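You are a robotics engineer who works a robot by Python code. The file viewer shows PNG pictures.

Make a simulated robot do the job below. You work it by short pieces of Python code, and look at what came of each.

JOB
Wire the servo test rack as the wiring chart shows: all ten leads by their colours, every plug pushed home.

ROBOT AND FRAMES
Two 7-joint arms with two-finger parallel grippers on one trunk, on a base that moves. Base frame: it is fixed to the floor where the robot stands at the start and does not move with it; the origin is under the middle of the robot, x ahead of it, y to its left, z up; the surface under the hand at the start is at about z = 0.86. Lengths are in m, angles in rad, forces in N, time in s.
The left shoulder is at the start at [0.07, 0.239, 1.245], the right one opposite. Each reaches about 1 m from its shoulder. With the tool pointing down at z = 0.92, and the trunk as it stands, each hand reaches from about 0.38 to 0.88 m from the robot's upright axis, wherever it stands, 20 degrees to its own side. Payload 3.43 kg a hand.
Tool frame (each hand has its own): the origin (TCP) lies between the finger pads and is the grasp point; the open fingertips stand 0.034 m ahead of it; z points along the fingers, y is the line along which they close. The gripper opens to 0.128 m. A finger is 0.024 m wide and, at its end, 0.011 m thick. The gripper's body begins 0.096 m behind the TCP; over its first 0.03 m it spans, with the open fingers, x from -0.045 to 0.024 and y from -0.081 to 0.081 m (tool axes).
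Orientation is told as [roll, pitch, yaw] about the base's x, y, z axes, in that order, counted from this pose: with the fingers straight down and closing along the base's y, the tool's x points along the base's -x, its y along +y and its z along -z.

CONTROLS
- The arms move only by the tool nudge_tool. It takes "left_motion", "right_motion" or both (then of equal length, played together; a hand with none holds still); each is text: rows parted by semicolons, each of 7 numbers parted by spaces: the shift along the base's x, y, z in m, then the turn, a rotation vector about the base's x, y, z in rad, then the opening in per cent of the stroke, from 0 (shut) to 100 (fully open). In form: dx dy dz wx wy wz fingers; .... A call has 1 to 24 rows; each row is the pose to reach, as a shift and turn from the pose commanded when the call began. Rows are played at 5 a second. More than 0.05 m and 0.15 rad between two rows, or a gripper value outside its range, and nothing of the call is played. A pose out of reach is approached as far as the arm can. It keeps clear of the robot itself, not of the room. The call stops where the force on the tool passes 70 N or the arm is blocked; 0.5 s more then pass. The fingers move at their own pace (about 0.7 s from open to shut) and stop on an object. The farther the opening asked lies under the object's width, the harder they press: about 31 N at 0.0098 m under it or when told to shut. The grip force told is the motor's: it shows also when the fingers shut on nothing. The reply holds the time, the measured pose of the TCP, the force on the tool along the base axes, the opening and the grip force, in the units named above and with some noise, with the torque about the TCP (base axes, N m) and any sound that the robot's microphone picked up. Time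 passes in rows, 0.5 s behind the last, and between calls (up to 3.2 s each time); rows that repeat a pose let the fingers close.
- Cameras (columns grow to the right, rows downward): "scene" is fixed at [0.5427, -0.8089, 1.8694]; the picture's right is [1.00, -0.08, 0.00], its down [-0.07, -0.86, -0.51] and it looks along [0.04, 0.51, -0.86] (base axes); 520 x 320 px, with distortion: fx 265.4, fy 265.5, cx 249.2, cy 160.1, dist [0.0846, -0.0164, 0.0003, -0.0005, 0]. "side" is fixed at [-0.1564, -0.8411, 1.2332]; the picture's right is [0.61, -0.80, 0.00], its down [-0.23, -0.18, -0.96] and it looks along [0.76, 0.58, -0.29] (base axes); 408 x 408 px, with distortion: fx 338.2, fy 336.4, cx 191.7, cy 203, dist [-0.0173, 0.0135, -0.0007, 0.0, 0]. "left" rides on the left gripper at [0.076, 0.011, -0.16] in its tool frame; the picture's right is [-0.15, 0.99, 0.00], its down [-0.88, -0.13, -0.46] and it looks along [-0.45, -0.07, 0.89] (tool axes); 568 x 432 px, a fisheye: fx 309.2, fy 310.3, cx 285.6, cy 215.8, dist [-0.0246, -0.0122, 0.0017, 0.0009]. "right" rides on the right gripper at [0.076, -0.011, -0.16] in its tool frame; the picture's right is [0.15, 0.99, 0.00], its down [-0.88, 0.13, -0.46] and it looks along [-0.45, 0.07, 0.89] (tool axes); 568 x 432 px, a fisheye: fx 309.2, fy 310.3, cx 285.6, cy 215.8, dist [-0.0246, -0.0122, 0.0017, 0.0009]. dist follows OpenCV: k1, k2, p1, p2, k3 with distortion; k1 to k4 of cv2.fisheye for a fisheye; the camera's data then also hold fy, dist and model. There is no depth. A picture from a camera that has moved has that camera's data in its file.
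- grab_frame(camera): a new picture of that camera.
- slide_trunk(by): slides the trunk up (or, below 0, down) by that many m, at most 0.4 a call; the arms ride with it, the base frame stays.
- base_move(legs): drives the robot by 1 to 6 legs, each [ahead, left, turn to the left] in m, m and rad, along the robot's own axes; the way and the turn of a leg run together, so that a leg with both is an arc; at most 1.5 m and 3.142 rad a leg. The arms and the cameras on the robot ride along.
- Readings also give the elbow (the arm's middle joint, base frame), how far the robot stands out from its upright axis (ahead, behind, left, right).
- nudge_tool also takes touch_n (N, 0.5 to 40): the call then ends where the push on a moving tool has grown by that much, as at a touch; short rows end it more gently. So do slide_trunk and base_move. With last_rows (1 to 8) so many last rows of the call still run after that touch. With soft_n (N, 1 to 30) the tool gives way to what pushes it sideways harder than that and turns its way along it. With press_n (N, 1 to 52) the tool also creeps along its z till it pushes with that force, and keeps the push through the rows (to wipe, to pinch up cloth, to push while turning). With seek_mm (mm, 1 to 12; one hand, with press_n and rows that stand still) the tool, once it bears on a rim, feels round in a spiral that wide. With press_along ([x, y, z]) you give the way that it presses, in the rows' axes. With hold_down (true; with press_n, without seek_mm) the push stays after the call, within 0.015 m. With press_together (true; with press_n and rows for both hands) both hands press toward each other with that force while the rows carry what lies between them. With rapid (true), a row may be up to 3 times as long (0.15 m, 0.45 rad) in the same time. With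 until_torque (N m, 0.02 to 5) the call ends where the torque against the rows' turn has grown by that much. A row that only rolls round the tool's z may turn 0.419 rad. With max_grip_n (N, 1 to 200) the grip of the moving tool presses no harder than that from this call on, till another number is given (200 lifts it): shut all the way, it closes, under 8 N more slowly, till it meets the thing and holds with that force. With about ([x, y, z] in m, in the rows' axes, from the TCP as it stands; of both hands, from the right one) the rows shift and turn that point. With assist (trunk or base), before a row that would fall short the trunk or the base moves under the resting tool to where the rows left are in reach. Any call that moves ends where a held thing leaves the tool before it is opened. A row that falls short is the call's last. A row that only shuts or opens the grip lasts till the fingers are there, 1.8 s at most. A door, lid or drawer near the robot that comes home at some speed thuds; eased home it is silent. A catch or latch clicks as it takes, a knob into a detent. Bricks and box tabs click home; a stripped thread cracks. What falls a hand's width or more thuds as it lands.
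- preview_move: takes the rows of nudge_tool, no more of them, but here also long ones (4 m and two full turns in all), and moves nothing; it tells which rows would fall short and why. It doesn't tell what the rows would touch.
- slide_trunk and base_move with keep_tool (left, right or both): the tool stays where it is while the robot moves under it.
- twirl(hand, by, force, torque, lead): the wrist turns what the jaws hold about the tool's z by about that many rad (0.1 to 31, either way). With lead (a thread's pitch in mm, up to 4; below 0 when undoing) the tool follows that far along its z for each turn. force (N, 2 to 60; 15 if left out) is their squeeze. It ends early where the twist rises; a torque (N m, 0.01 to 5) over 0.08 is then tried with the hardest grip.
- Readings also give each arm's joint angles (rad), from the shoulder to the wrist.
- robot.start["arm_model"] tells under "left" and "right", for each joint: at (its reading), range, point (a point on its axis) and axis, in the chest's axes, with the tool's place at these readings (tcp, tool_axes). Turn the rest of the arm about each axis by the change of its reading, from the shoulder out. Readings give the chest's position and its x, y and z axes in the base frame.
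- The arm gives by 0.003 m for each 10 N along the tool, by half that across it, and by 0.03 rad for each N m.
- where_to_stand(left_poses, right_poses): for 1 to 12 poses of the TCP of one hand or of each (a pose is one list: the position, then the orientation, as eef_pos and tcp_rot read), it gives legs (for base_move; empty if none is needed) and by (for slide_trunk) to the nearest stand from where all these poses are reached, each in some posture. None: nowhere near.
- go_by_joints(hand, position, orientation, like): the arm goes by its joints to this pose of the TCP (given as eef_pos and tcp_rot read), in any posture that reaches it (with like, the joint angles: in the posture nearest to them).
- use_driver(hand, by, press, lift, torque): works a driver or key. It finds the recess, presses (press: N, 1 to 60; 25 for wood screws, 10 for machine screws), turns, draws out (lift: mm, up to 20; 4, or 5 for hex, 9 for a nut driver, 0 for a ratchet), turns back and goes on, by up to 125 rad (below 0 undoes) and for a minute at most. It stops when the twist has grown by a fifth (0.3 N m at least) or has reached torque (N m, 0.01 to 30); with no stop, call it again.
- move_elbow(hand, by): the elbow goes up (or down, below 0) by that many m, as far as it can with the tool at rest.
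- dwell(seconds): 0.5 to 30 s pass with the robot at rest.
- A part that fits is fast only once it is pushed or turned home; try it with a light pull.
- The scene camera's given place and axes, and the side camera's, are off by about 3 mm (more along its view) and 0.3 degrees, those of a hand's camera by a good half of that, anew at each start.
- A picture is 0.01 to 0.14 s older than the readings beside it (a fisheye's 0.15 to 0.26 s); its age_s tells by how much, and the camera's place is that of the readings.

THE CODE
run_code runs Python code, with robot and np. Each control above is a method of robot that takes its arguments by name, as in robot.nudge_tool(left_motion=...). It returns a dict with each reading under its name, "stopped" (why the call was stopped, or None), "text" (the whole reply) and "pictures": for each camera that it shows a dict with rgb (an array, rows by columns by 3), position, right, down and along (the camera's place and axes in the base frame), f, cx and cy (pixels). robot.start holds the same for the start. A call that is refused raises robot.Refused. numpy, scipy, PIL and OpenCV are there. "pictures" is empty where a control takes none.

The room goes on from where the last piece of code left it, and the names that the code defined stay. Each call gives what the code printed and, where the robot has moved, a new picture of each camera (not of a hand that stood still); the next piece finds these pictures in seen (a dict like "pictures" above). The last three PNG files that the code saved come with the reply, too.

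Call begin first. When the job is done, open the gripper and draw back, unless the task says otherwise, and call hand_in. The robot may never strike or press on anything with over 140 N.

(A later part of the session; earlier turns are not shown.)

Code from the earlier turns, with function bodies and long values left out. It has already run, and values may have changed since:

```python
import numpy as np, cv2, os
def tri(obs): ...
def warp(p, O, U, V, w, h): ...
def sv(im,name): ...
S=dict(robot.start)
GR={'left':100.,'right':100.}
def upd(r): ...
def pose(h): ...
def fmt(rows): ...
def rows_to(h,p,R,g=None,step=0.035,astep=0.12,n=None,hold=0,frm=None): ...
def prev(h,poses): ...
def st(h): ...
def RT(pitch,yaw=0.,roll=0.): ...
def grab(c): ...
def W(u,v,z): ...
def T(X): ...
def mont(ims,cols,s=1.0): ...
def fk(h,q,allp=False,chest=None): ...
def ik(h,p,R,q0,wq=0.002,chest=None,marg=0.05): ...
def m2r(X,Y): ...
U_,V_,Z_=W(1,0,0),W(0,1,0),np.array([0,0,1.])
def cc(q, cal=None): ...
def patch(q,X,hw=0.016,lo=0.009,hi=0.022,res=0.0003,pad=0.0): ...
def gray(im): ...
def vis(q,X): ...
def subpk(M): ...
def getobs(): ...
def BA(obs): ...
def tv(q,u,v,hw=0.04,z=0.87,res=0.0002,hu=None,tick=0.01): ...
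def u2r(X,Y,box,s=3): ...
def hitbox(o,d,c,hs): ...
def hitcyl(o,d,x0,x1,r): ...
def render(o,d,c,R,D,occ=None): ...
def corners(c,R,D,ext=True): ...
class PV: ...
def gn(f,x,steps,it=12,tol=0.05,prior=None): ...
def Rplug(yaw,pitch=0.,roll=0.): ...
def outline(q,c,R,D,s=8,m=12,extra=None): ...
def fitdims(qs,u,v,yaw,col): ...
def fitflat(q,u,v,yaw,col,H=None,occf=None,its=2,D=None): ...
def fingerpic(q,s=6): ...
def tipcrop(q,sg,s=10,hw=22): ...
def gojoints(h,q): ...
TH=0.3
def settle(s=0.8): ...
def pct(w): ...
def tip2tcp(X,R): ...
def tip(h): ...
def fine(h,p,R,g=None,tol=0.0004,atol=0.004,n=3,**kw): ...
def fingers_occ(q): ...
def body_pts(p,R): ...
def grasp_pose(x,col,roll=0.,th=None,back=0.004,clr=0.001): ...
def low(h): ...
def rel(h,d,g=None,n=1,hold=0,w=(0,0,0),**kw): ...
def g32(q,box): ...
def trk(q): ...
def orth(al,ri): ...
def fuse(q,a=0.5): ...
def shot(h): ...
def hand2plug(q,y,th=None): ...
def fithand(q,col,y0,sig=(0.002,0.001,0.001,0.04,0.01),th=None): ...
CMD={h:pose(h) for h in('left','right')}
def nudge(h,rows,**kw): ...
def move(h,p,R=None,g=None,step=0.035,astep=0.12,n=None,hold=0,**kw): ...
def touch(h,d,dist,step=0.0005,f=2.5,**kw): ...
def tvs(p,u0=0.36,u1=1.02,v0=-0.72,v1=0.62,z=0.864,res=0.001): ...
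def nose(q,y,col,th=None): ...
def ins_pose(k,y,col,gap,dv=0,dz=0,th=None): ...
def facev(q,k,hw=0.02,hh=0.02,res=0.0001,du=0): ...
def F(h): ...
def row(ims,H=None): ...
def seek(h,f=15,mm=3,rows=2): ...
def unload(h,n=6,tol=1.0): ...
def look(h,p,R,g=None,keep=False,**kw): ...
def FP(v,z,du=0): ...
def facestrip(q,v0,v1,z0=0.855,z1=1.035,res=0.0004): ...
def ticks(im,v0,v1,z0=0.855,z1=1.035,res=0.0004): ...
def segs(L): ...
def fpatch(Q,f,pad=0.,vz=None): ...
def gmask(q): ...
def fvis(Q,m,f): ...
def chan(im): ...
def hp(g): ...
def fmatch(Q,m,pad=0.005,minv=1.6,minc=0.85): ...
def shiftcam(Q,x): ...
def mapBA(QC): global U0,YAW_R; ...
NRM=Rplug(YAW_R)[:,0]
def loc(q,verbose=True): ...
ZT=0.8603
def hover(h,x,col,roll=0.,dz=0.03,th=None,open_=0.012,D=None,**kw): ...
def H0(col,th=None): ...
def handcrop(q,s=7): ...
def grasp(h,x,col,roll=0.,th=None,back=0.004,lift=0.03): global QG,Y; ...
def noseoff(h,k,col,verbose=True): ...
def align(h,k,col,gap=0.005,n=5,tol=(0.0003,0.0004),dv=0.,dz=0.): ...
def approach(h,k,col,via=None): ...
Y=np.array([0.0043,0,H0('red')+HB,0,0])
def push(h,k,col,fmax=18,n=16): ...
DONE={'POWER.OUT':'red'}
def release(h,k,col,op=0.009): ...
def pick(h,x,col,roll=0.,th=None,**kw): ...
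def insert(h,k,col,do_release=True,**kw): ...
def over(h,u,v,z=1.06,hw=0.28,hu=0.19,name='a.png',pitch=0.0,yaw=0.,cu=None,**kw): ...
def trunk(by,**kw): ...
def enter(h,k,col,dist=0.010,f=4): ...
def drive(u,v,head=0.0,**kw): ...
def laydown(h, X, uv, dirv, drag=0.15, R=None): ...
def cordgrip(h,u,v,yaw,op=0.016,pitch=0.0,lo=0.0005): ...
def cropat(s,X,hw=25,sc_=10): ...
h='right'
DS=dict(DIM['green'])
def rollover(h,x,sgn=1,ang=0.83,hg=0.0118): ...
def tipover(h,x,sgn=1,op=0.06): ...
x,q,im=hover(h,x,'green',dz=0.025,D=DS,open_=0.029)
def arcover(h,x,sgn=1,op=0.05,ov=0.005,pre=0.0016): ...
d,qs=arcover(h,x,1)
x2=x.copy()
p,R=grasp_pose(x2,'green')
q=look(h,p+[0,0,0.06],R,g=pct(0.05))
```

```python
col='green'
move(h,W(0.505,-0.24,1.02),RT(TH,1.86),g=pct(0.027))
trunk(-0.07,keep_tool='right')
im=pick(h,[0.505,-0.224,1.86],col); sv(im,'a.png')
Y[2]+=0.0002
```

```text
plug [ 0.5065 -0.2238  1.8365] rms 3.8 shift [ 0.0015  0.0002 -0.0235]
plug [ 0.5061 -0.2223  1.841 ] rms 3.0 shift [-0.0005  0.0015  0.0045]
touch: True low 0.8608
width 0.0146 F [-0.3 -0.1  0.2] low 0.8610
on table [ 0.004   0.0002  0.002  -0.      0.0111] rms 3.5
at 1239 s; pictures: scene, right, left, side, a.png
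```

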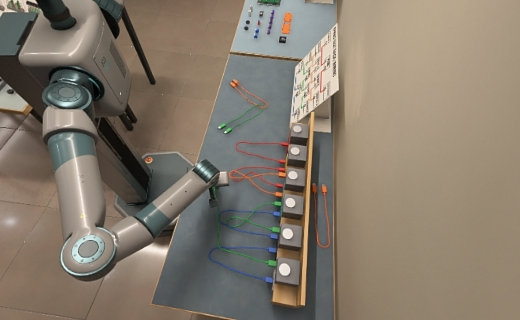

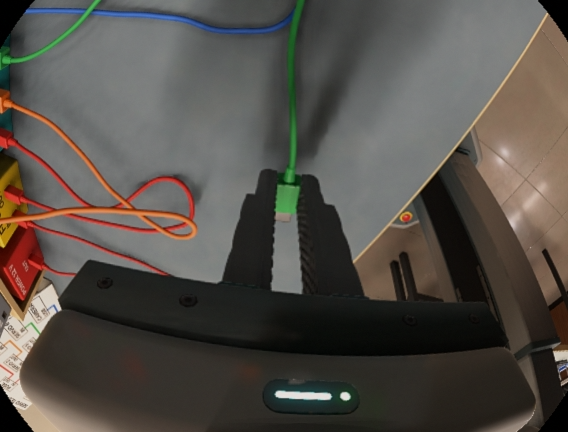

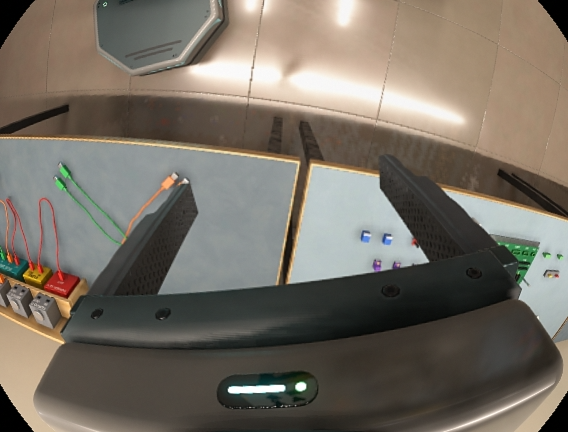

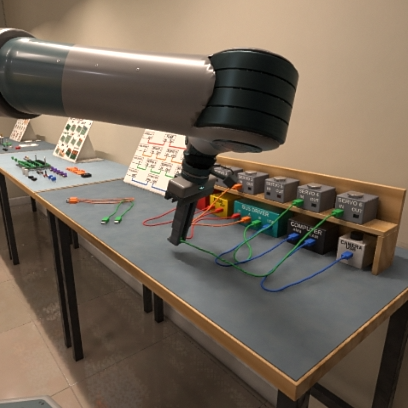

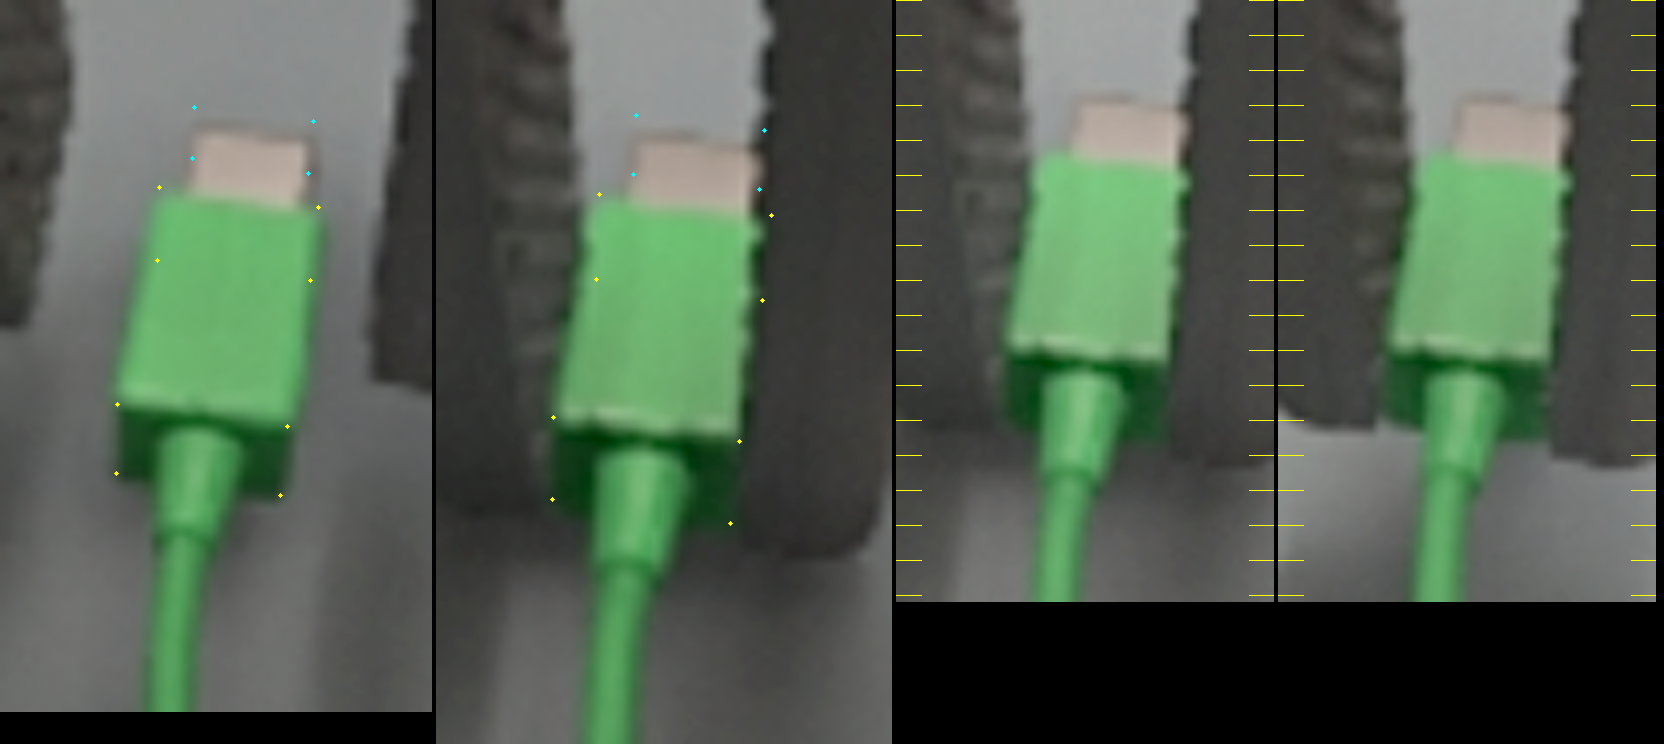

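```python
k='S5.OUT'
move(h,W(0.53,-0.25,1.0),RT(TH,1.5),step=0.012)
move(h,W(0.67,-0.318,1.06),RT(TH,0),step=0.012)
approach(h,k,col)
sv(insert(h,k,col,tol=(0.0004,0.0005)),'b.png')
if k in DONE: rel(h,0.03*Z_-0.04*NRM,n=3)
```

```text
loc n=37 rms=0.10 tip shift mm [-0.3  0.1 -0.1] sd [0.03 0.04 0.04]
  nose mm [-12.68  -0.26  -0.94] ang [ 0.    -0.004 -0.003] F [-0.1  0.3 -0.1]
loc n=38 rms=0.11 tip shift mm [-0.7 -0.6  0.3] sd [0.03 0.04 0.04]
  nose mm [-4.56 -0.44  0.13] ang [ 0.    -0.004 -0.002] F [-0.2 -0.3 -0.2]
loc n=37 rms=0.11 tip shift mm [-0.4  0.6  0. ] sd [0.03 0.04 0.04]
  nose mm [-4.71  0.64  0.04] ang [ 0.    -0.003 -0.003] F [ 0.4  0.3 -0.2]
loc n=40 rms=0.10 tip shift mm [0.1 0.5 0. ] sd [0.03 0.04 0.03]
  nose mm [-5.46 -0.29  0.04] ang [ 0.    -0.004 -0.003] F [0.  0.  0.4]
enter stopped: True None
loc n=38 rms=0.10 tip shift mm [-0.3 -0.5 -0.1] sd [0.03 0.04 0.03]
  nose mm [ 2.42 -0.06  0.31] ang [ 0.    -0.005 -0.003] F [-0.1 -0.1  0.8]
  nose [ 2.95 -0.06  0.34] [-1.4 -0.5  0.3]
  nose [ 4.14 -0.22  0.34] [-2.9 -1.3 -0. ]
  push 0 [ 5.4 -0.7 -0.2] [-3.6  0.6 -0.2]
  push 1 [7.4 0.3 1.1] [-3.5 -1.2  0.4]
  push 2 [10.6  0.3 -0.7] [-5.7 -1.5  1.8]
  push 3 [8.5 0.1 0.7] [-7.4 -0.6  0.7]
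  push 4 [ 9.4 -0.2  0.3] [-9.2 -0.6  0.4]
  push 5 [9.7 0.8 0.1] [-12.2  -1.3   1.3]
>> heard: snap
  push 6 [12.4 -0.2  0.2] [-9.2 -0.8  1. ]
  push 7 [14.8 -0.2  0. ] [-9.  -0.8  0.2]
  push 8 [14.8 -0.3 -0.2] [-12.7  -0.4   1. ]
  push 9 [14.9 -0.2 -0.2] [-17.2   0.3   1.2]
loc n=38 rms=0.11 tip shift mm [-1.  -0.6  0.2] sd [0.03 0.04 0.03]
  nose mm [13.57 -0.21 -0.07] ang [-0.001  0.017 -0.001] F [-17.2   0.3   1.2]
loc n=38 rms=0.11 tip shift mm [-1.   0.4 -0.2] sd [0.03 0.04 0.03]
  nose mm [13.55 -0.21  0.08] ang [ 0.    -0.003 -0.002] F [-0.2 -0.3  0.4]
  pull [ 2.2 -0.6  0.2] gave 0.01 mm
  rest [-2.6  1.4 -0.1]
  open 0.0239 [-0.3  0.3  0. ]
at 1279 s; pictures: scene, right, side, b.png
```

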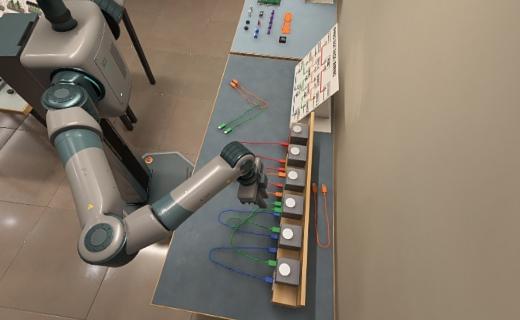

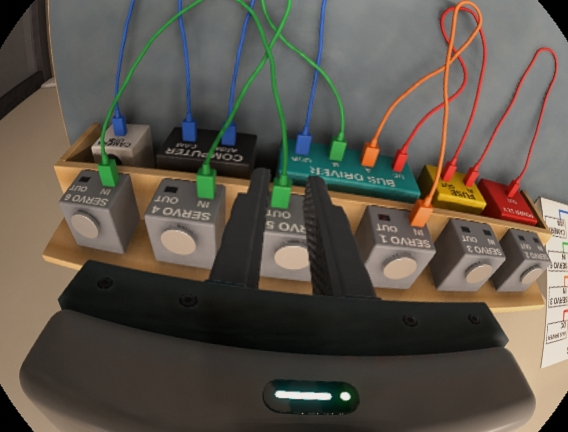

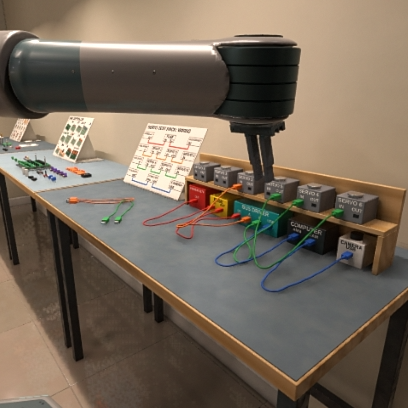

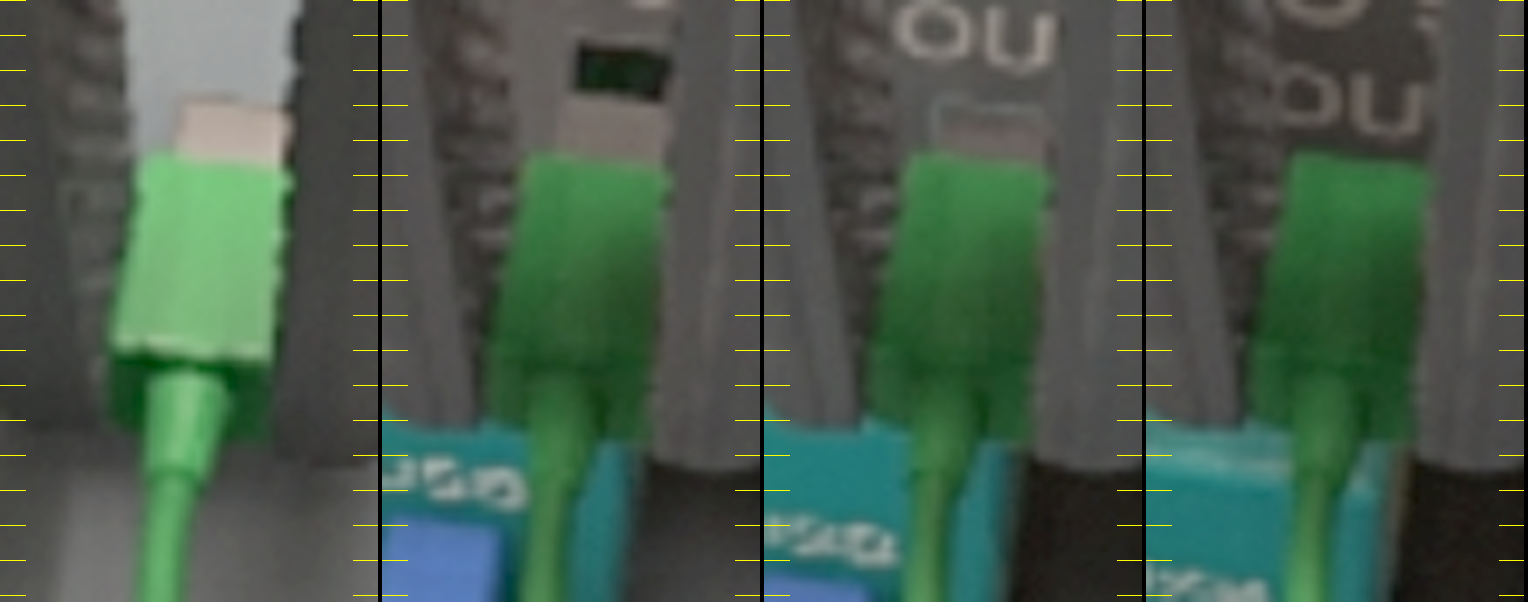

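```python
move(h,W(0.62,-0.2,1.1),RT(0.1,0))
q=over(h,0.6,0.16,z=1.06,hw=0.3,hu=0.19,cu=0.56)
```

```text
at 1286 s; pictures: scene, right, side, a.png
```

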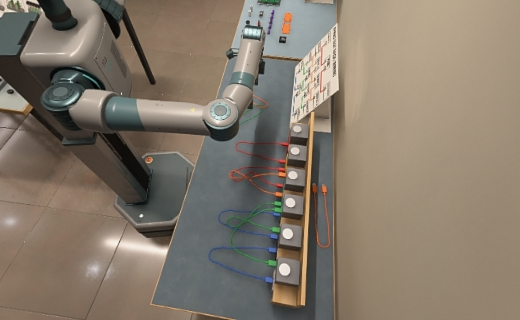

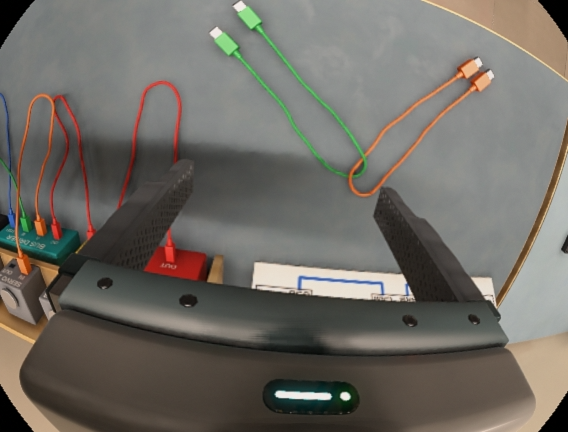

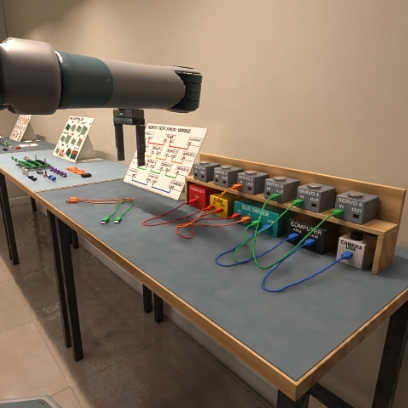

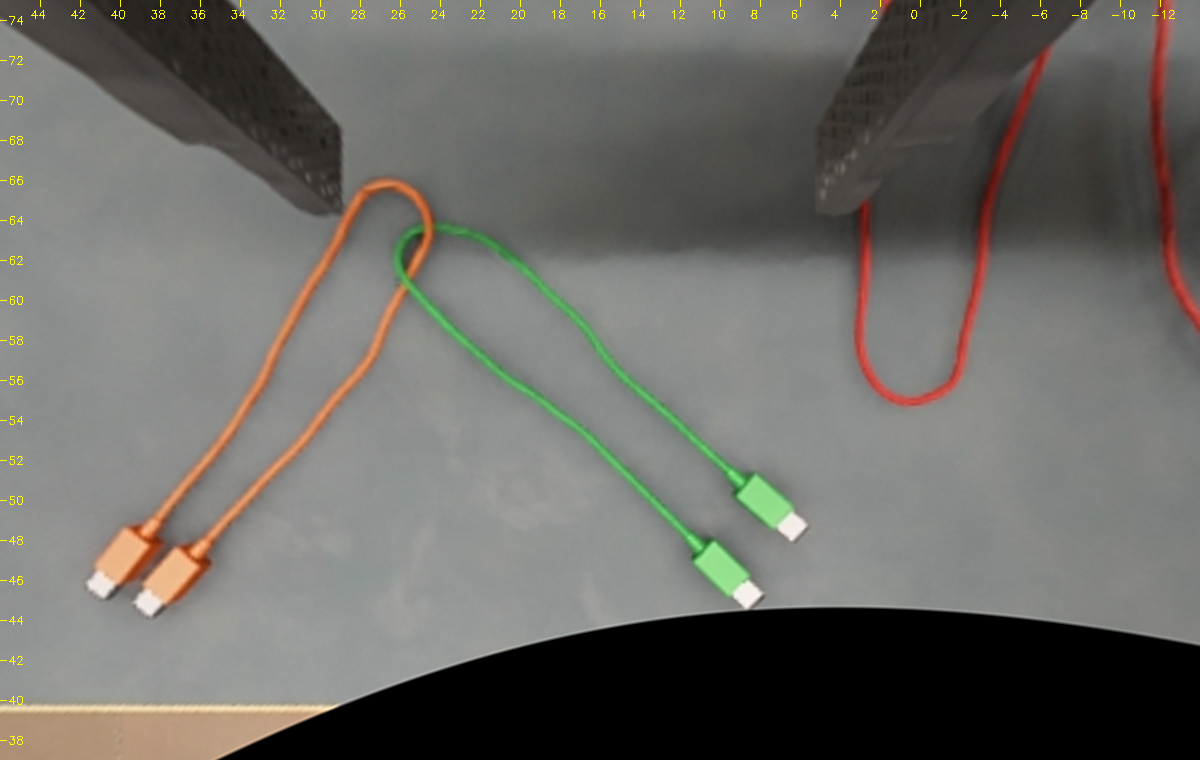

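```python
xA=[0.465,0.096,3.86]
pA,RA=grasp_pose(xA,'green')
prev(h,[(W(0.55,0.1,1.03),RT(0.1,1.9)),(pA+[0,0,0.08],RA),(pA,RA),(W(0.55,0.17,1.05),RT(0.4,3.4)),(W(0.6,0.2,1.2),RT(0.4,2.0)),(W(0.6,0.15,1.3),RT(0.5,0))])
print(S['robot x, y, heading'])
```

```text
[0.0016, 0.0011, 0.003]
at 1286 s; pictures: scene, side
```

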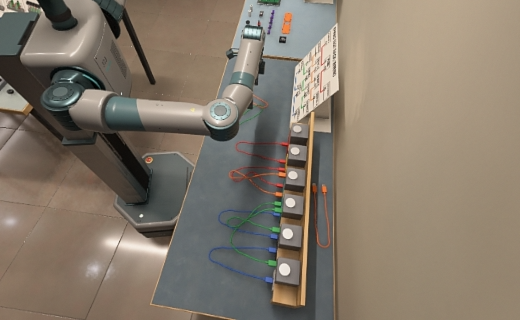

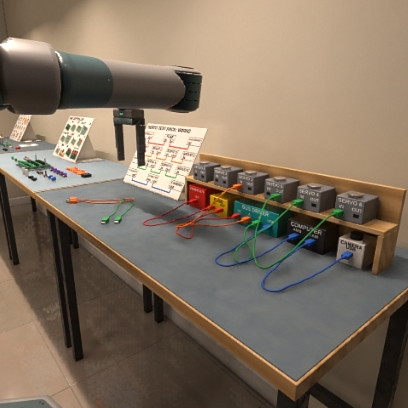

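```python
print(prev(h,[(W(0.55,0.1,1.03),RT(0.1,1.9)),(pA+[0,0,0.08],RA),(pA,RA),(W(0.55,0.17,1.05),RT(0.4,3.4)),(W(0.6,0.2,1.2),RT(0.4,2.0)),(W(0.6,0.15,1.3),RT(0.5,0))]))
print(S['right_joints'] if 'right_joints' in S else [k for k in S])
```

```text
right hand would fall short: row 2, 3, 4, 5 (row 2: joint 3, 7 at its end (1 is at the shoulder); short by 0.017 m and 0.698 rad; another posture of the arm reaches the last pose; with assist the robot looks for a place from which the rows are in reach)
['stopped', 'text', 't', 'left_eef_pos', 'left_tcp_rot', 'left_wrist_force', 'left_wrist_torque', 'left_gripper_width', 'left_grasp_force', 'left_joint angles', 'left_elbow', 'right_eef_pos', 'right_tcp_rot', 'right_wrist_force', 'right_wrist_torque', 'right_gripper_width', 'right_grasp_force', 'right_joint angles', 'right_elbow', 'trunk travel left (down, up)', 'robot x, y, heading', 'stands out', 'chest position', 'chest axes', 'pictures', 'arm_model', 'left_mean force', 'right_mean force', "left joints allow a turn about the tool's z of", "right joints allow a turn about the tool's z of", 'stopped in row 18 (right hand)', 'stopped in row 23 (right hand)', 'the right tool went since the first touch', 'stopped in row 2 (right hand)', 'heard', 'stopped in row 14 (right hand)', 'stopped in row 20 (right hand)', 'stopped in row 12 (right hand)', 'stopped in row 16 (right hand)', 'stopped in row 19 (right hand)', 'stopped in row 15 (right hand)', 'stopped in row 13 (right hand)', 'stopped in row 6 (right hand)', 'stopped in row 9 (right hand)', 'stopped in row 10 (right hand)', 'stopped in row 17 (right hand)']
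at 1286 s; pictures: scene, side
```

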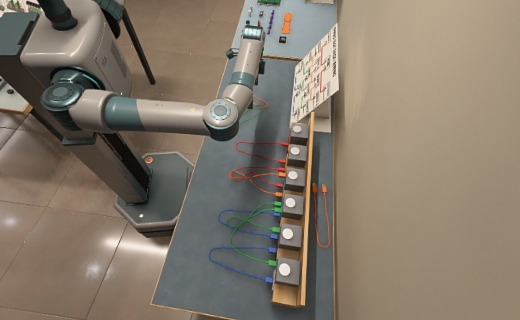

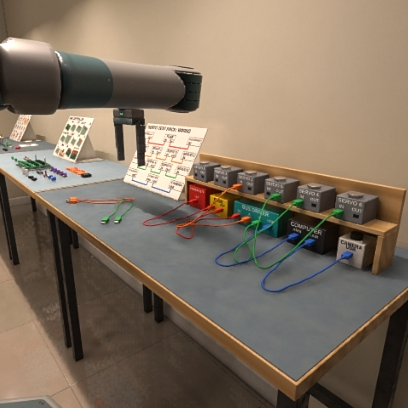

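```python
print(S['right_joint angles'],S["right joints allow a turn about the tool's z of"],S['trunk travel left (down, up)'])
for dv in [0,0.15,0.25,0.36,0.45]:
  for yw,mid in[(3.86,1.9),(3.86-2*np.pi,-1.2)]:
    o=W(0,-dv,0)
    print(dv,round(yw,2),prev(h,[(W(0.55,0.1,1.03)+o,RT(0,0)),(W(0.55,0.1,1.03)+o,RT(0.1,mid)),(pA+[0,0,0.08]+o,RA),(pA+o,RA)])[:150])
```

```text
[1.527, 0.232, -1.431, 1.541, 1.518, -1.696, 1.548] [1.396, -4.538] [-0.75, 0.19]
0 3.86 right hand would fall short: row 3, 4 (row 3: joint 3, 7 at its end (1 is at the shoulder); short by 0.016 m and 0.716 rad; another posture of the arm
0 -2.42 right hand would fall short: row 3, 4 (row 3: joint 3, 7 at its end (1 is at the shoulder); short by 0.053 m and 0.698 rad; another posture of the arm
0.15 3.86 right hand would fall short: row 3, 4 (row 3: joint 3, 7 at its end (1 is at the shoulder); short by 0.022 m and 0.942 rad; another posture of the arm
0.15 -2.42 right hand would fall short: row 3, 4 (row 3: joint 3, 7 at its end (1 is at the shoulder); short by 0.067 m and 0.89 rad; another posture of the arm 
0.25 3.86 right hand would fall short: row 3, 4 (row 3: joint 6, 7 at its end (1 is at the shoulder); short by 0.022 m and 1.03 rad; another posture of the arm 
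0.25 -2.42 right hand would fall short: row 3, 4 (row 3: joint 7 at its end (1 is at the shoulder); short by 0.068 m and 0.925 rad; another posture of the arm re
0.36 3.86 right hand would fall short: row 3, 4 (row 3: joint 6, 7 at its end (1 is at the shoulder); short by 0.017 m and 0.768 rad; another posture of the arm
0.36 -2.42 right hand would fall short: row 3, 4 (row 3: joint 6, 7 at its end (1 is at the shoulder); short by 0.052 m and 0.698 rad; another posture of the arm
0.45 3.86 right hand would fall short: row 3, 4 (row 3: joint 7 at its end (1 is at the shoulder); short by 0.011 m and 0.541 rad; another posture of the arm re
0.45 -2.42 right hand would fall short: row 3, 4 (row 3: joint 6, 7 at its end (1 is at the shoulder); short by 0.034 m and 0.471 rad; another posture of the arm
at 1286 s; pictures: scene, side
```

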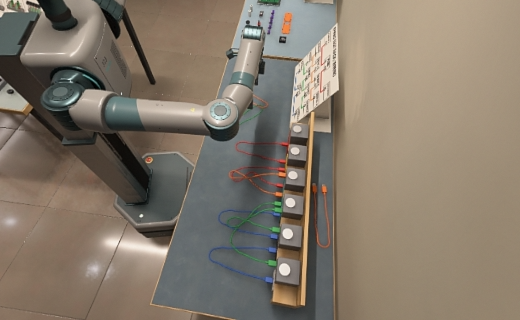

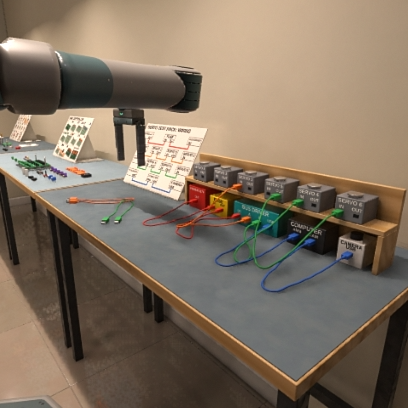

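```python
for yw in [-1.6,-1.3,-1.0,-0.7,2.0,2.5,3.0]:
    p_,R_=grasp_pose([0.46,0.10,yw],'green')
    print(yw,prev(h,[(W(0.55,0.1,1.03),RT(0,0)),(W(0.5,0.1,1.03),RT(0.1,yw/2)),(p_+[0,0,0.08],R_),(p_,R_)])[:150])
for yw in [0.72,1.4,2.1]:
    print('vert',yw,prev(h,[(W(0.55,0.1,1.03),RT(0,0)),(W(0.465,0.096,0.9),RT(0,yw))])[:150])
```

```text
-1.6 right hand would fall short: row 3, 4 (row 3: joint 3, 7 at its end (1 is at the shoulder); short by 0.007 m and 0.07 rad; another posture of the arm 
-1.3 right hand would fall short: row 4 (row 4: joint 3, 7 at its end (1 is at the shoulder); short by 0.048 m and 0.0 rad; another posture of the arm reac
-1.0 right hand would fall short: row 4 (row 4: joint 3, 7 at its end (1 is at the shoulder); short by 0.011 m and 0.0 rad; another posture of the arm reac
-0.7 every row is in reach
2.0 every row is in reach
2.5 every row is in reach
3.0 every row is in reach
vert 0.72 every row is in reach
vert 1.4 every row is in reach
vert 2.1 every row is in reach
at 1286 s; pictures: scene, side
```

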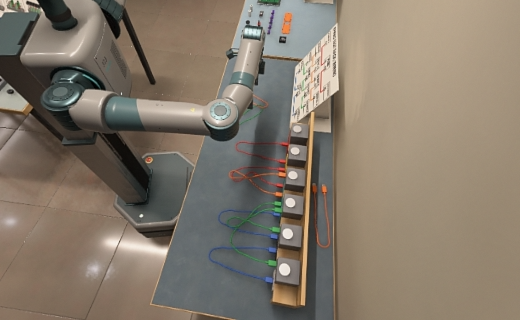

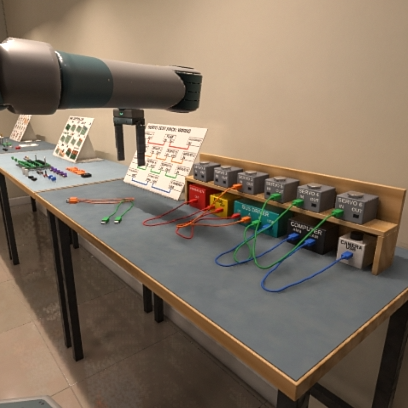

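```python
q=look(h,W(0.465,0.096,0.96),RT(0,0.72),g=pct(0.027))
x,e,im=fitflat(q,0.465,0.096,3.86,'green',occf=fingers_occ(q)); print(x,e)
sv(row([im,tv(q,0.47,0.09,0.05,z=0.87,res=0.0002)]),'a.png')
```

```text
[0.4669 0.1019 3.9285] 3.6230130922290615
at 1288 s; pictures: scene, right, side, a.png
```

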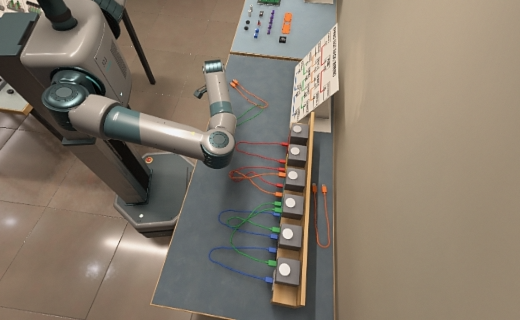

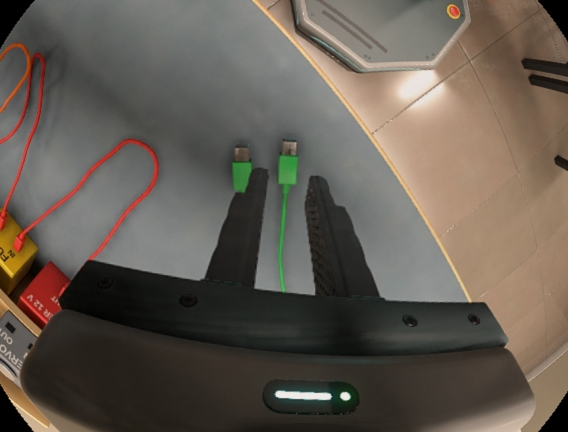

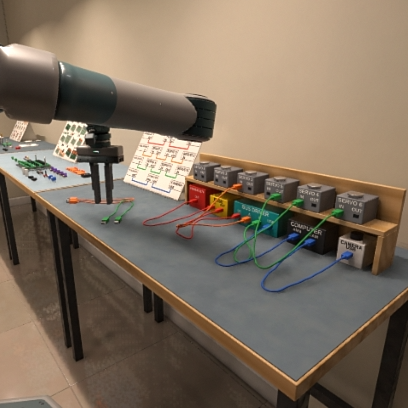

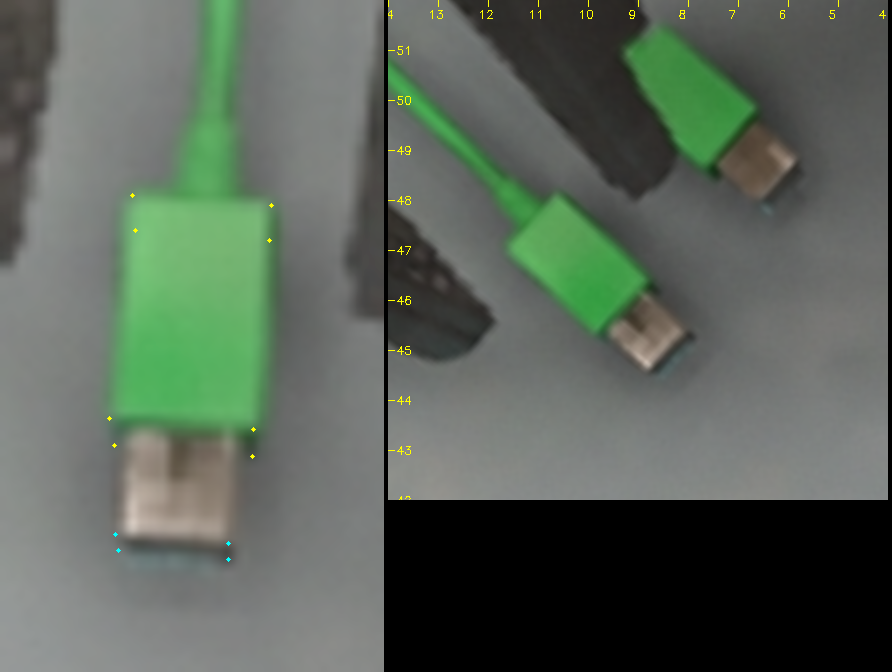

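```python
ty=x[2]-np.pi
cordgrip(h,x[0],x[1],ty,op=0.027)
z=CMD[h][0][2]
move(h,W(0.46,0.15,z+0.004),RT(0,ty-0.45),step=0.008,astep=0.08)
move(h,W(0.46,0.20,z+0.002),RT(0,2.95-np.pi),step=0.008,astep=0.08,hold=2)
move(h,W(0.46,0.20,z-0.0035),n=3,hold=2); print(F(h))
rel(h,[0,0,0],g=pct(0.03),hold=3); rel(h,[0,0,0.06],n=4)
q=over(h,0.56,0.22,z=1.03,hw=0.24,hu=0.16,cu=0.54)
```

```text
touch True low 0.8606
width 0.015 31.1
[0.4 0.1 0.3]
at 1306 s; pictures: scene, right, side, a.png
```

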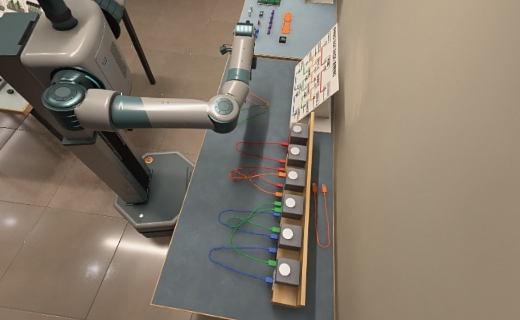

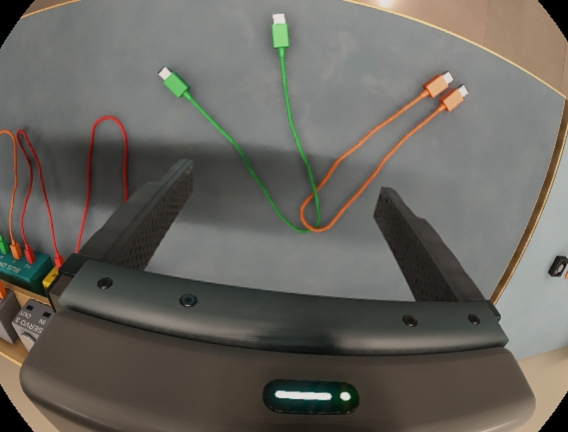

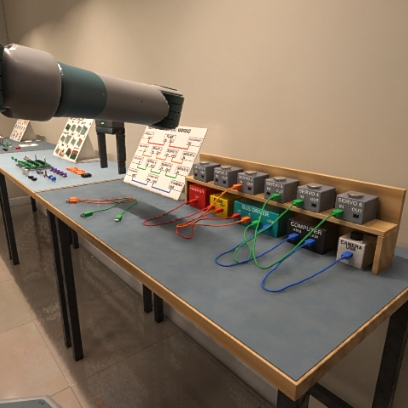

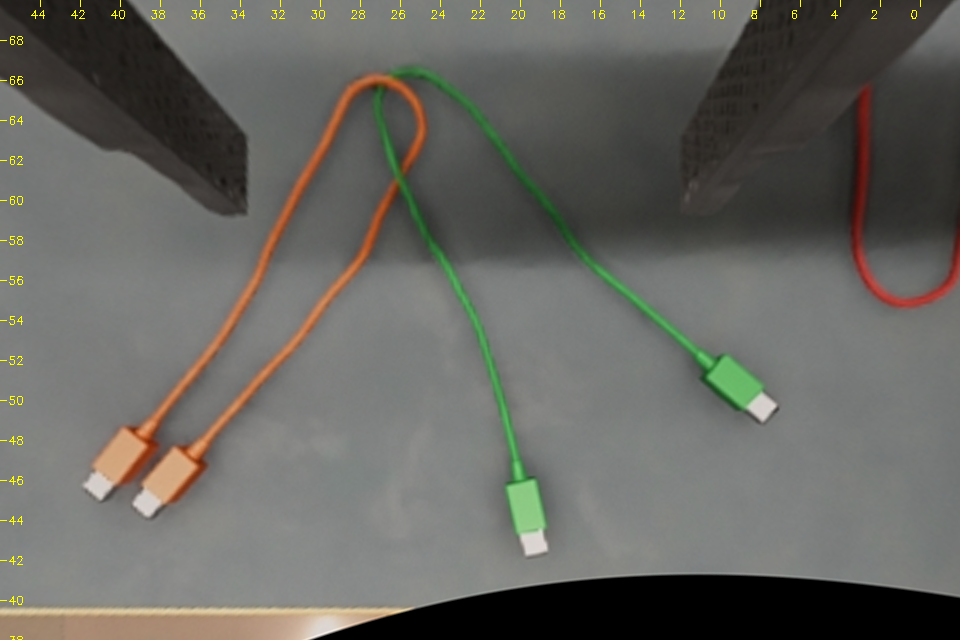

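```python
xA=[0.449,0.198,3.33]
pA,RA=grasp_pose(xA,'green')
for dv in [0,0.2,0.36,0.5]:
    o=W(0,-dv,0)
    print(dv,prev(h,[(W(0.55,0.2,1.03)+o,RT(0,0)),(W(0.5,0.2,1.03)+o,RT(0.1,1.6)),(pA+[0,0,0.08]+o,RA),(pA+o,RA),(W(0.52,0.24,1.02)+o,RT(0.3,2.6)),(W(0.58,0.27,1.15)+o,RT(0.3,1.5)),(W(0.6,0.27,1.3)+o,RT(0.5,0))])[:190])
```

```text
0 right hand would fall short: row 3, 4, 5 (row 3: joint 3, 7 at its end (1 is at the shoulder); short by 0.016 m and 1.082 rad; another posture of the arm reaches the last pose; with assist t
0.2 right hand would fall short: row 3, 4, 5 (row 3: joint 3, 7 at its end (1 is at the shoulder); short by 0.021 m and 1.344 rad; another posture of the arm reaches the last pose; with assist t
0.36 right hand would fall short: row 3, 4, 5 (row 3: joint 3, 7 at its end (1 is at the shoulder); short by 0.022 m and 1.466 rad; another posture of the arm reaches the last pose; with assist t
0.5 right hand would fall short: row 3, 4, 5 (row 3: joint 6, 7 at its end (1 is at the shoulder); short by 0.017 m and 1.187 rad; another posture of the arm reaches the last pose; with assist t
at 1306 s; pictures: scene, side
```

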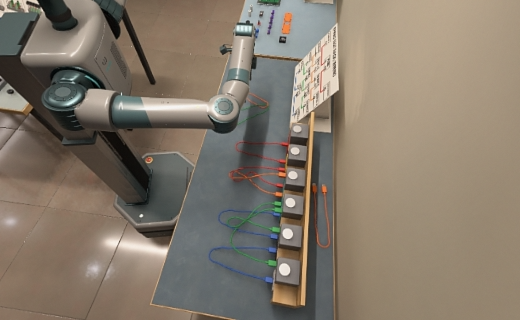

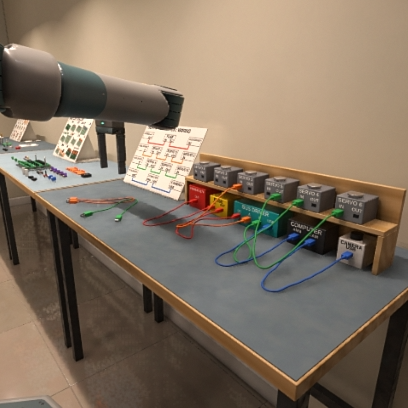

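```python
move(h,W(0.5,0.2,1.03),RT(0.1,1.6),g=pct(0.027))
for dv in [0,0.2,0.36]:
    o=W(0,-dv,0)
    print(dv,prev(h,[(W(0.5,0.2,1.03)+o,RT(0.1,1.6)),(pA+[0,0,0.08]+o,RA),(pA+o,RA),(W(0.52,0.24,1.02)+o,RT(0.3,2.6)),(W(0.58,0.27,1.15)+o,RT(0.3,1.5)),(W(0.6,0.27,1.3)+o,RT(0.5,0))])[:190])
```

```text
0 every row is in reach
0.2 every row is in reach
0.36 every row is in reach
at 1310 s; pictures: scene, right, side
```

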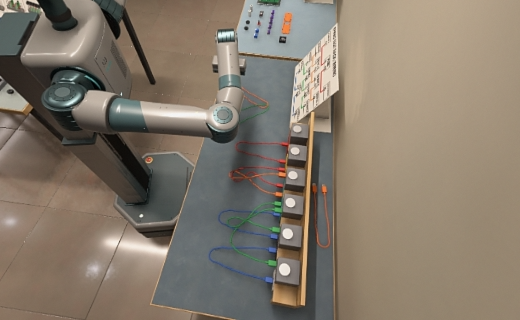

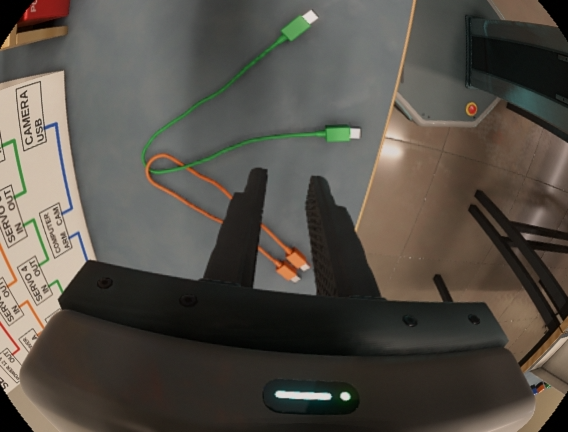

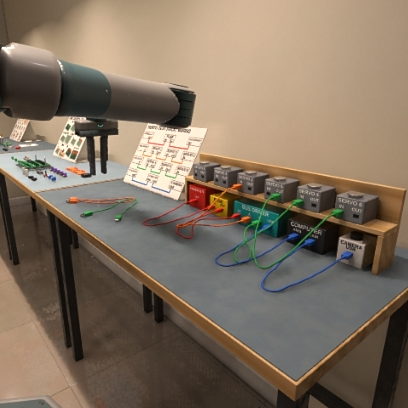

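```python
col='green'
move(h,W(0.46,0.2,1.0),RT(TH,3.33),g=pct(0.027))
im=pick(h,xA,col); sv(im,'a.png'); Y[2]+=0.0002
move(h,W(0.52,0.24,1.02),RT(0.3,2.6),step=0.01,astep=0.08)
move(h,W(0.57,0.27,1.15),RT(0.3,1.5),step=0.008,astep=0.08); print(F(h))
```

```text
plug [0.4473 0.1977 3.3511] rms 4.0 shift [-0.0017 -0.0003  0.0211]
plug [0.4464 0.1973 3.3542] rms 3.7 shift [-0.0009 -0.0003  0.0031]
touch: True low 0.8601
width 0.0151 F [-0.3  0.2 -0.1] low 0.8602
on table [ 0.0048  0.0001  0.002  -0.      0.0032] rms 6.0
[-0.1 -0.2 -0. ]
at 1333 s; pictures: scene, right, side, a.png
```

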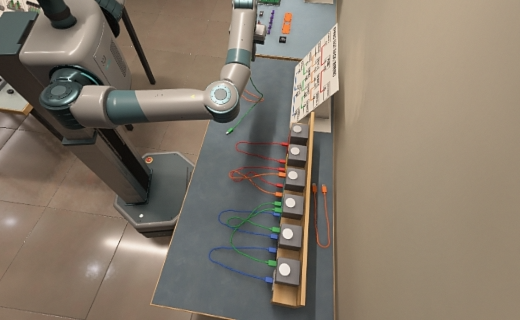

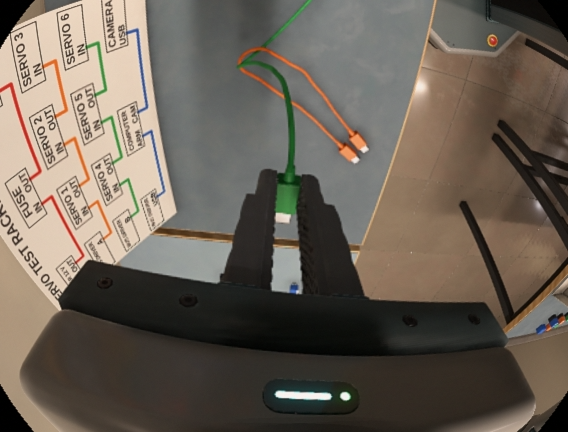

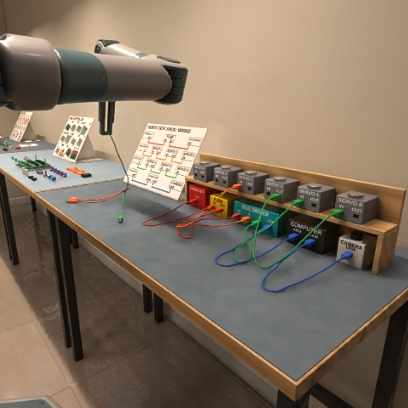

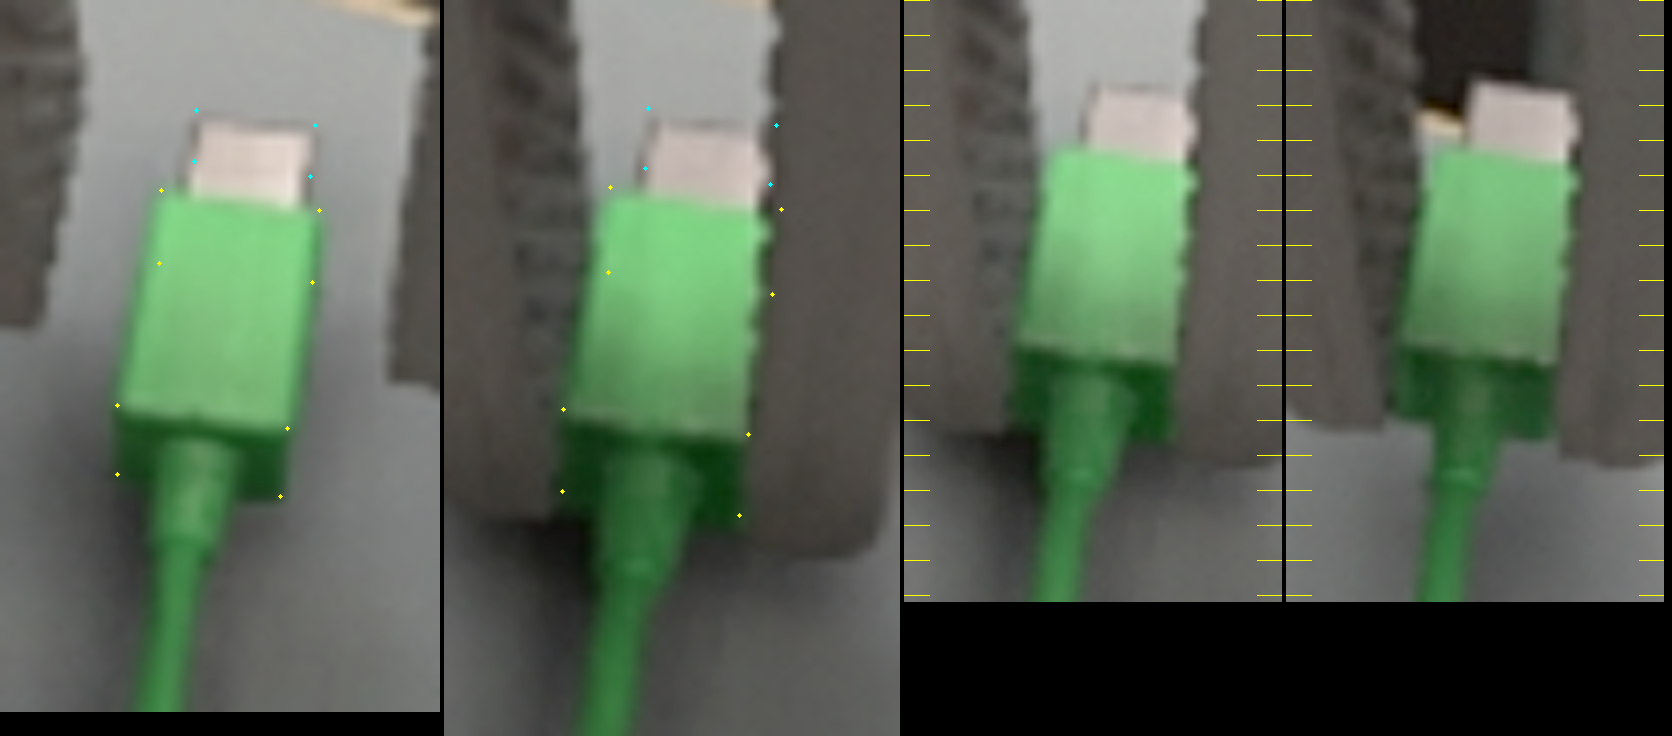

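```python
move(h,W(0.57,0.29,1.23),RT(0.4,0.8),step=0.006,astep=0.06); print(F(h))
s1=grab('side')
move(h,W(0.57,0.30,1.30),RT(0.5,0.0),step=0.006,astep=0.06,hold=2); print(F(h))
s2=grab('side')
sv(row([cv2.resize(s['rgb'][40:260,20:220],None,fx=4,fy=4,interpolation=cv2.INTER_CUBIC) for s in(s1,s2)]),'a.png')
```

```text
[-0.1 -0.2 -0. ]
[0.1 0.1 0.2]
at 1340 s; pictures: scene, right, side, a.png
```

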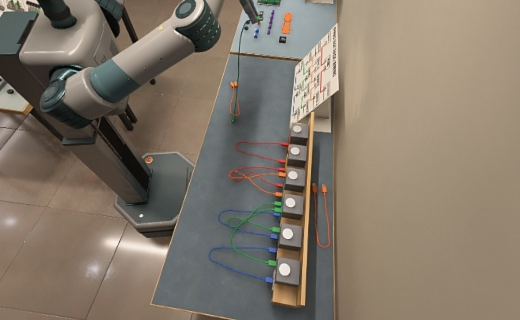

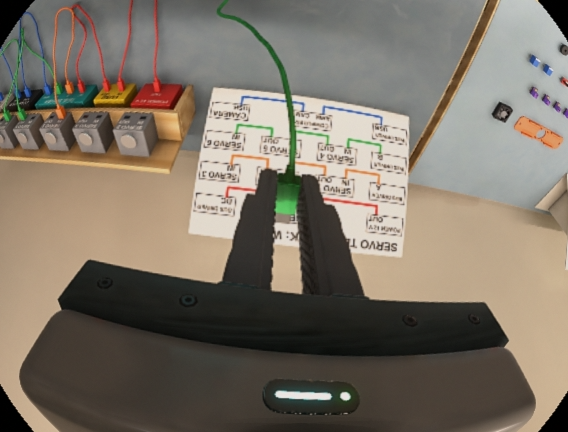

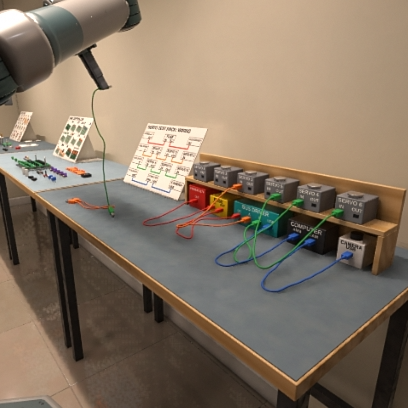

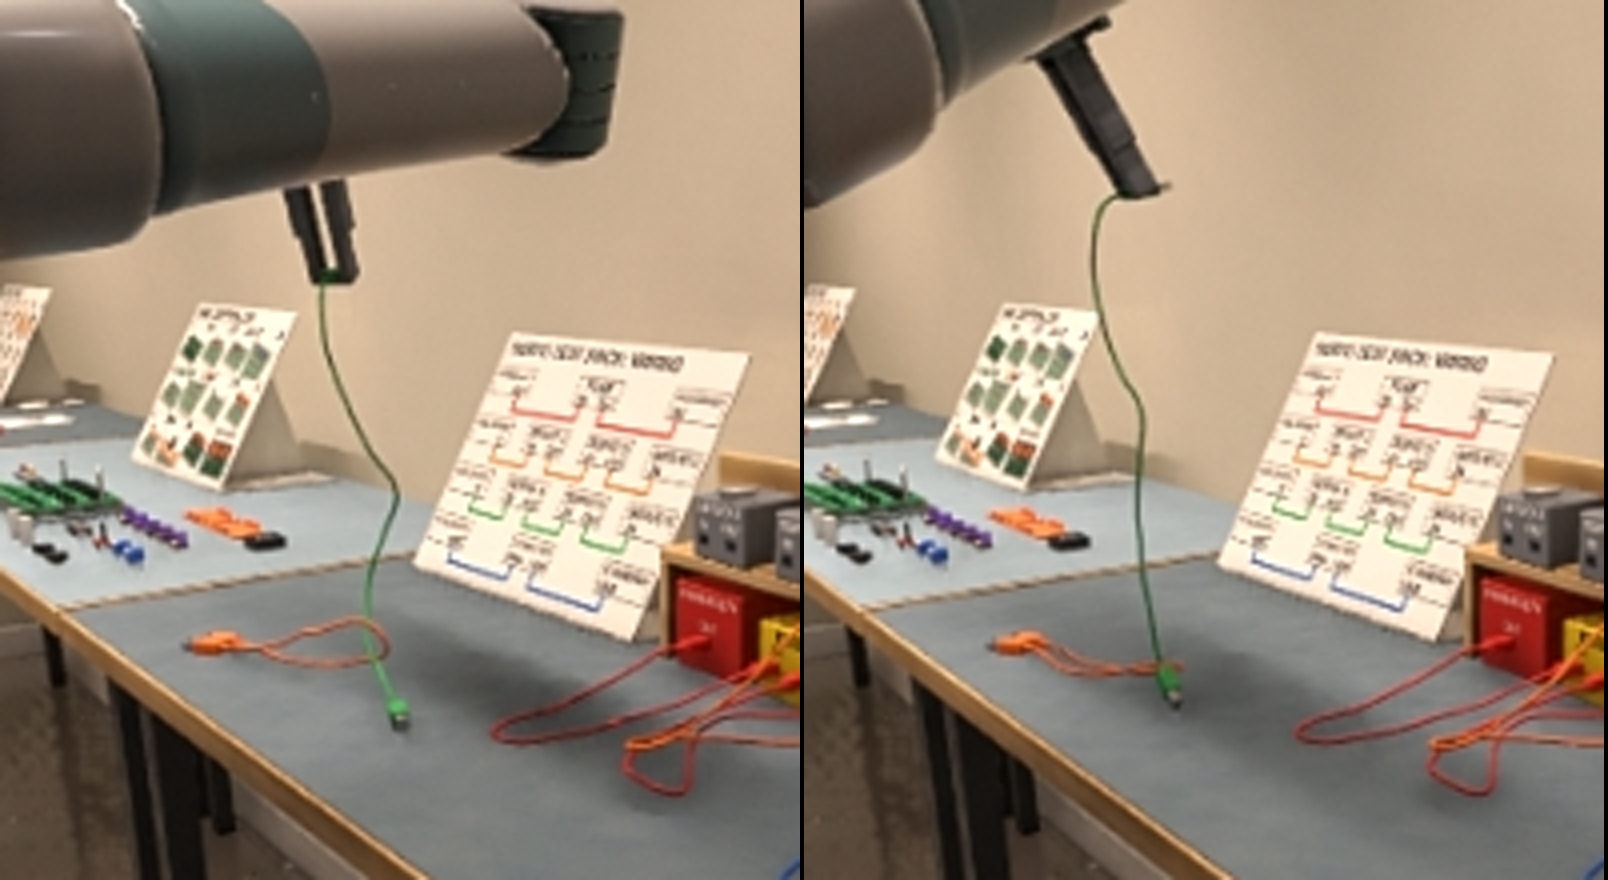

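```python
trunk(0.04); settle(0.5); s1=grab('side')
trunk(0.04); settle(0.5); s2=grab('side')
trunk(0.04); settle(1.0); s3=grab('side')
sv(row([cv2.resize(s['rgb'][100:260,50:170],None,fx=5,fy=5,interpolation=cv2.INTER_CUBIC) for s in(s1,s2,s3)]),'a.png')
```

```text
at 1348 s; pictures: scene, right, left, side, a.png
```

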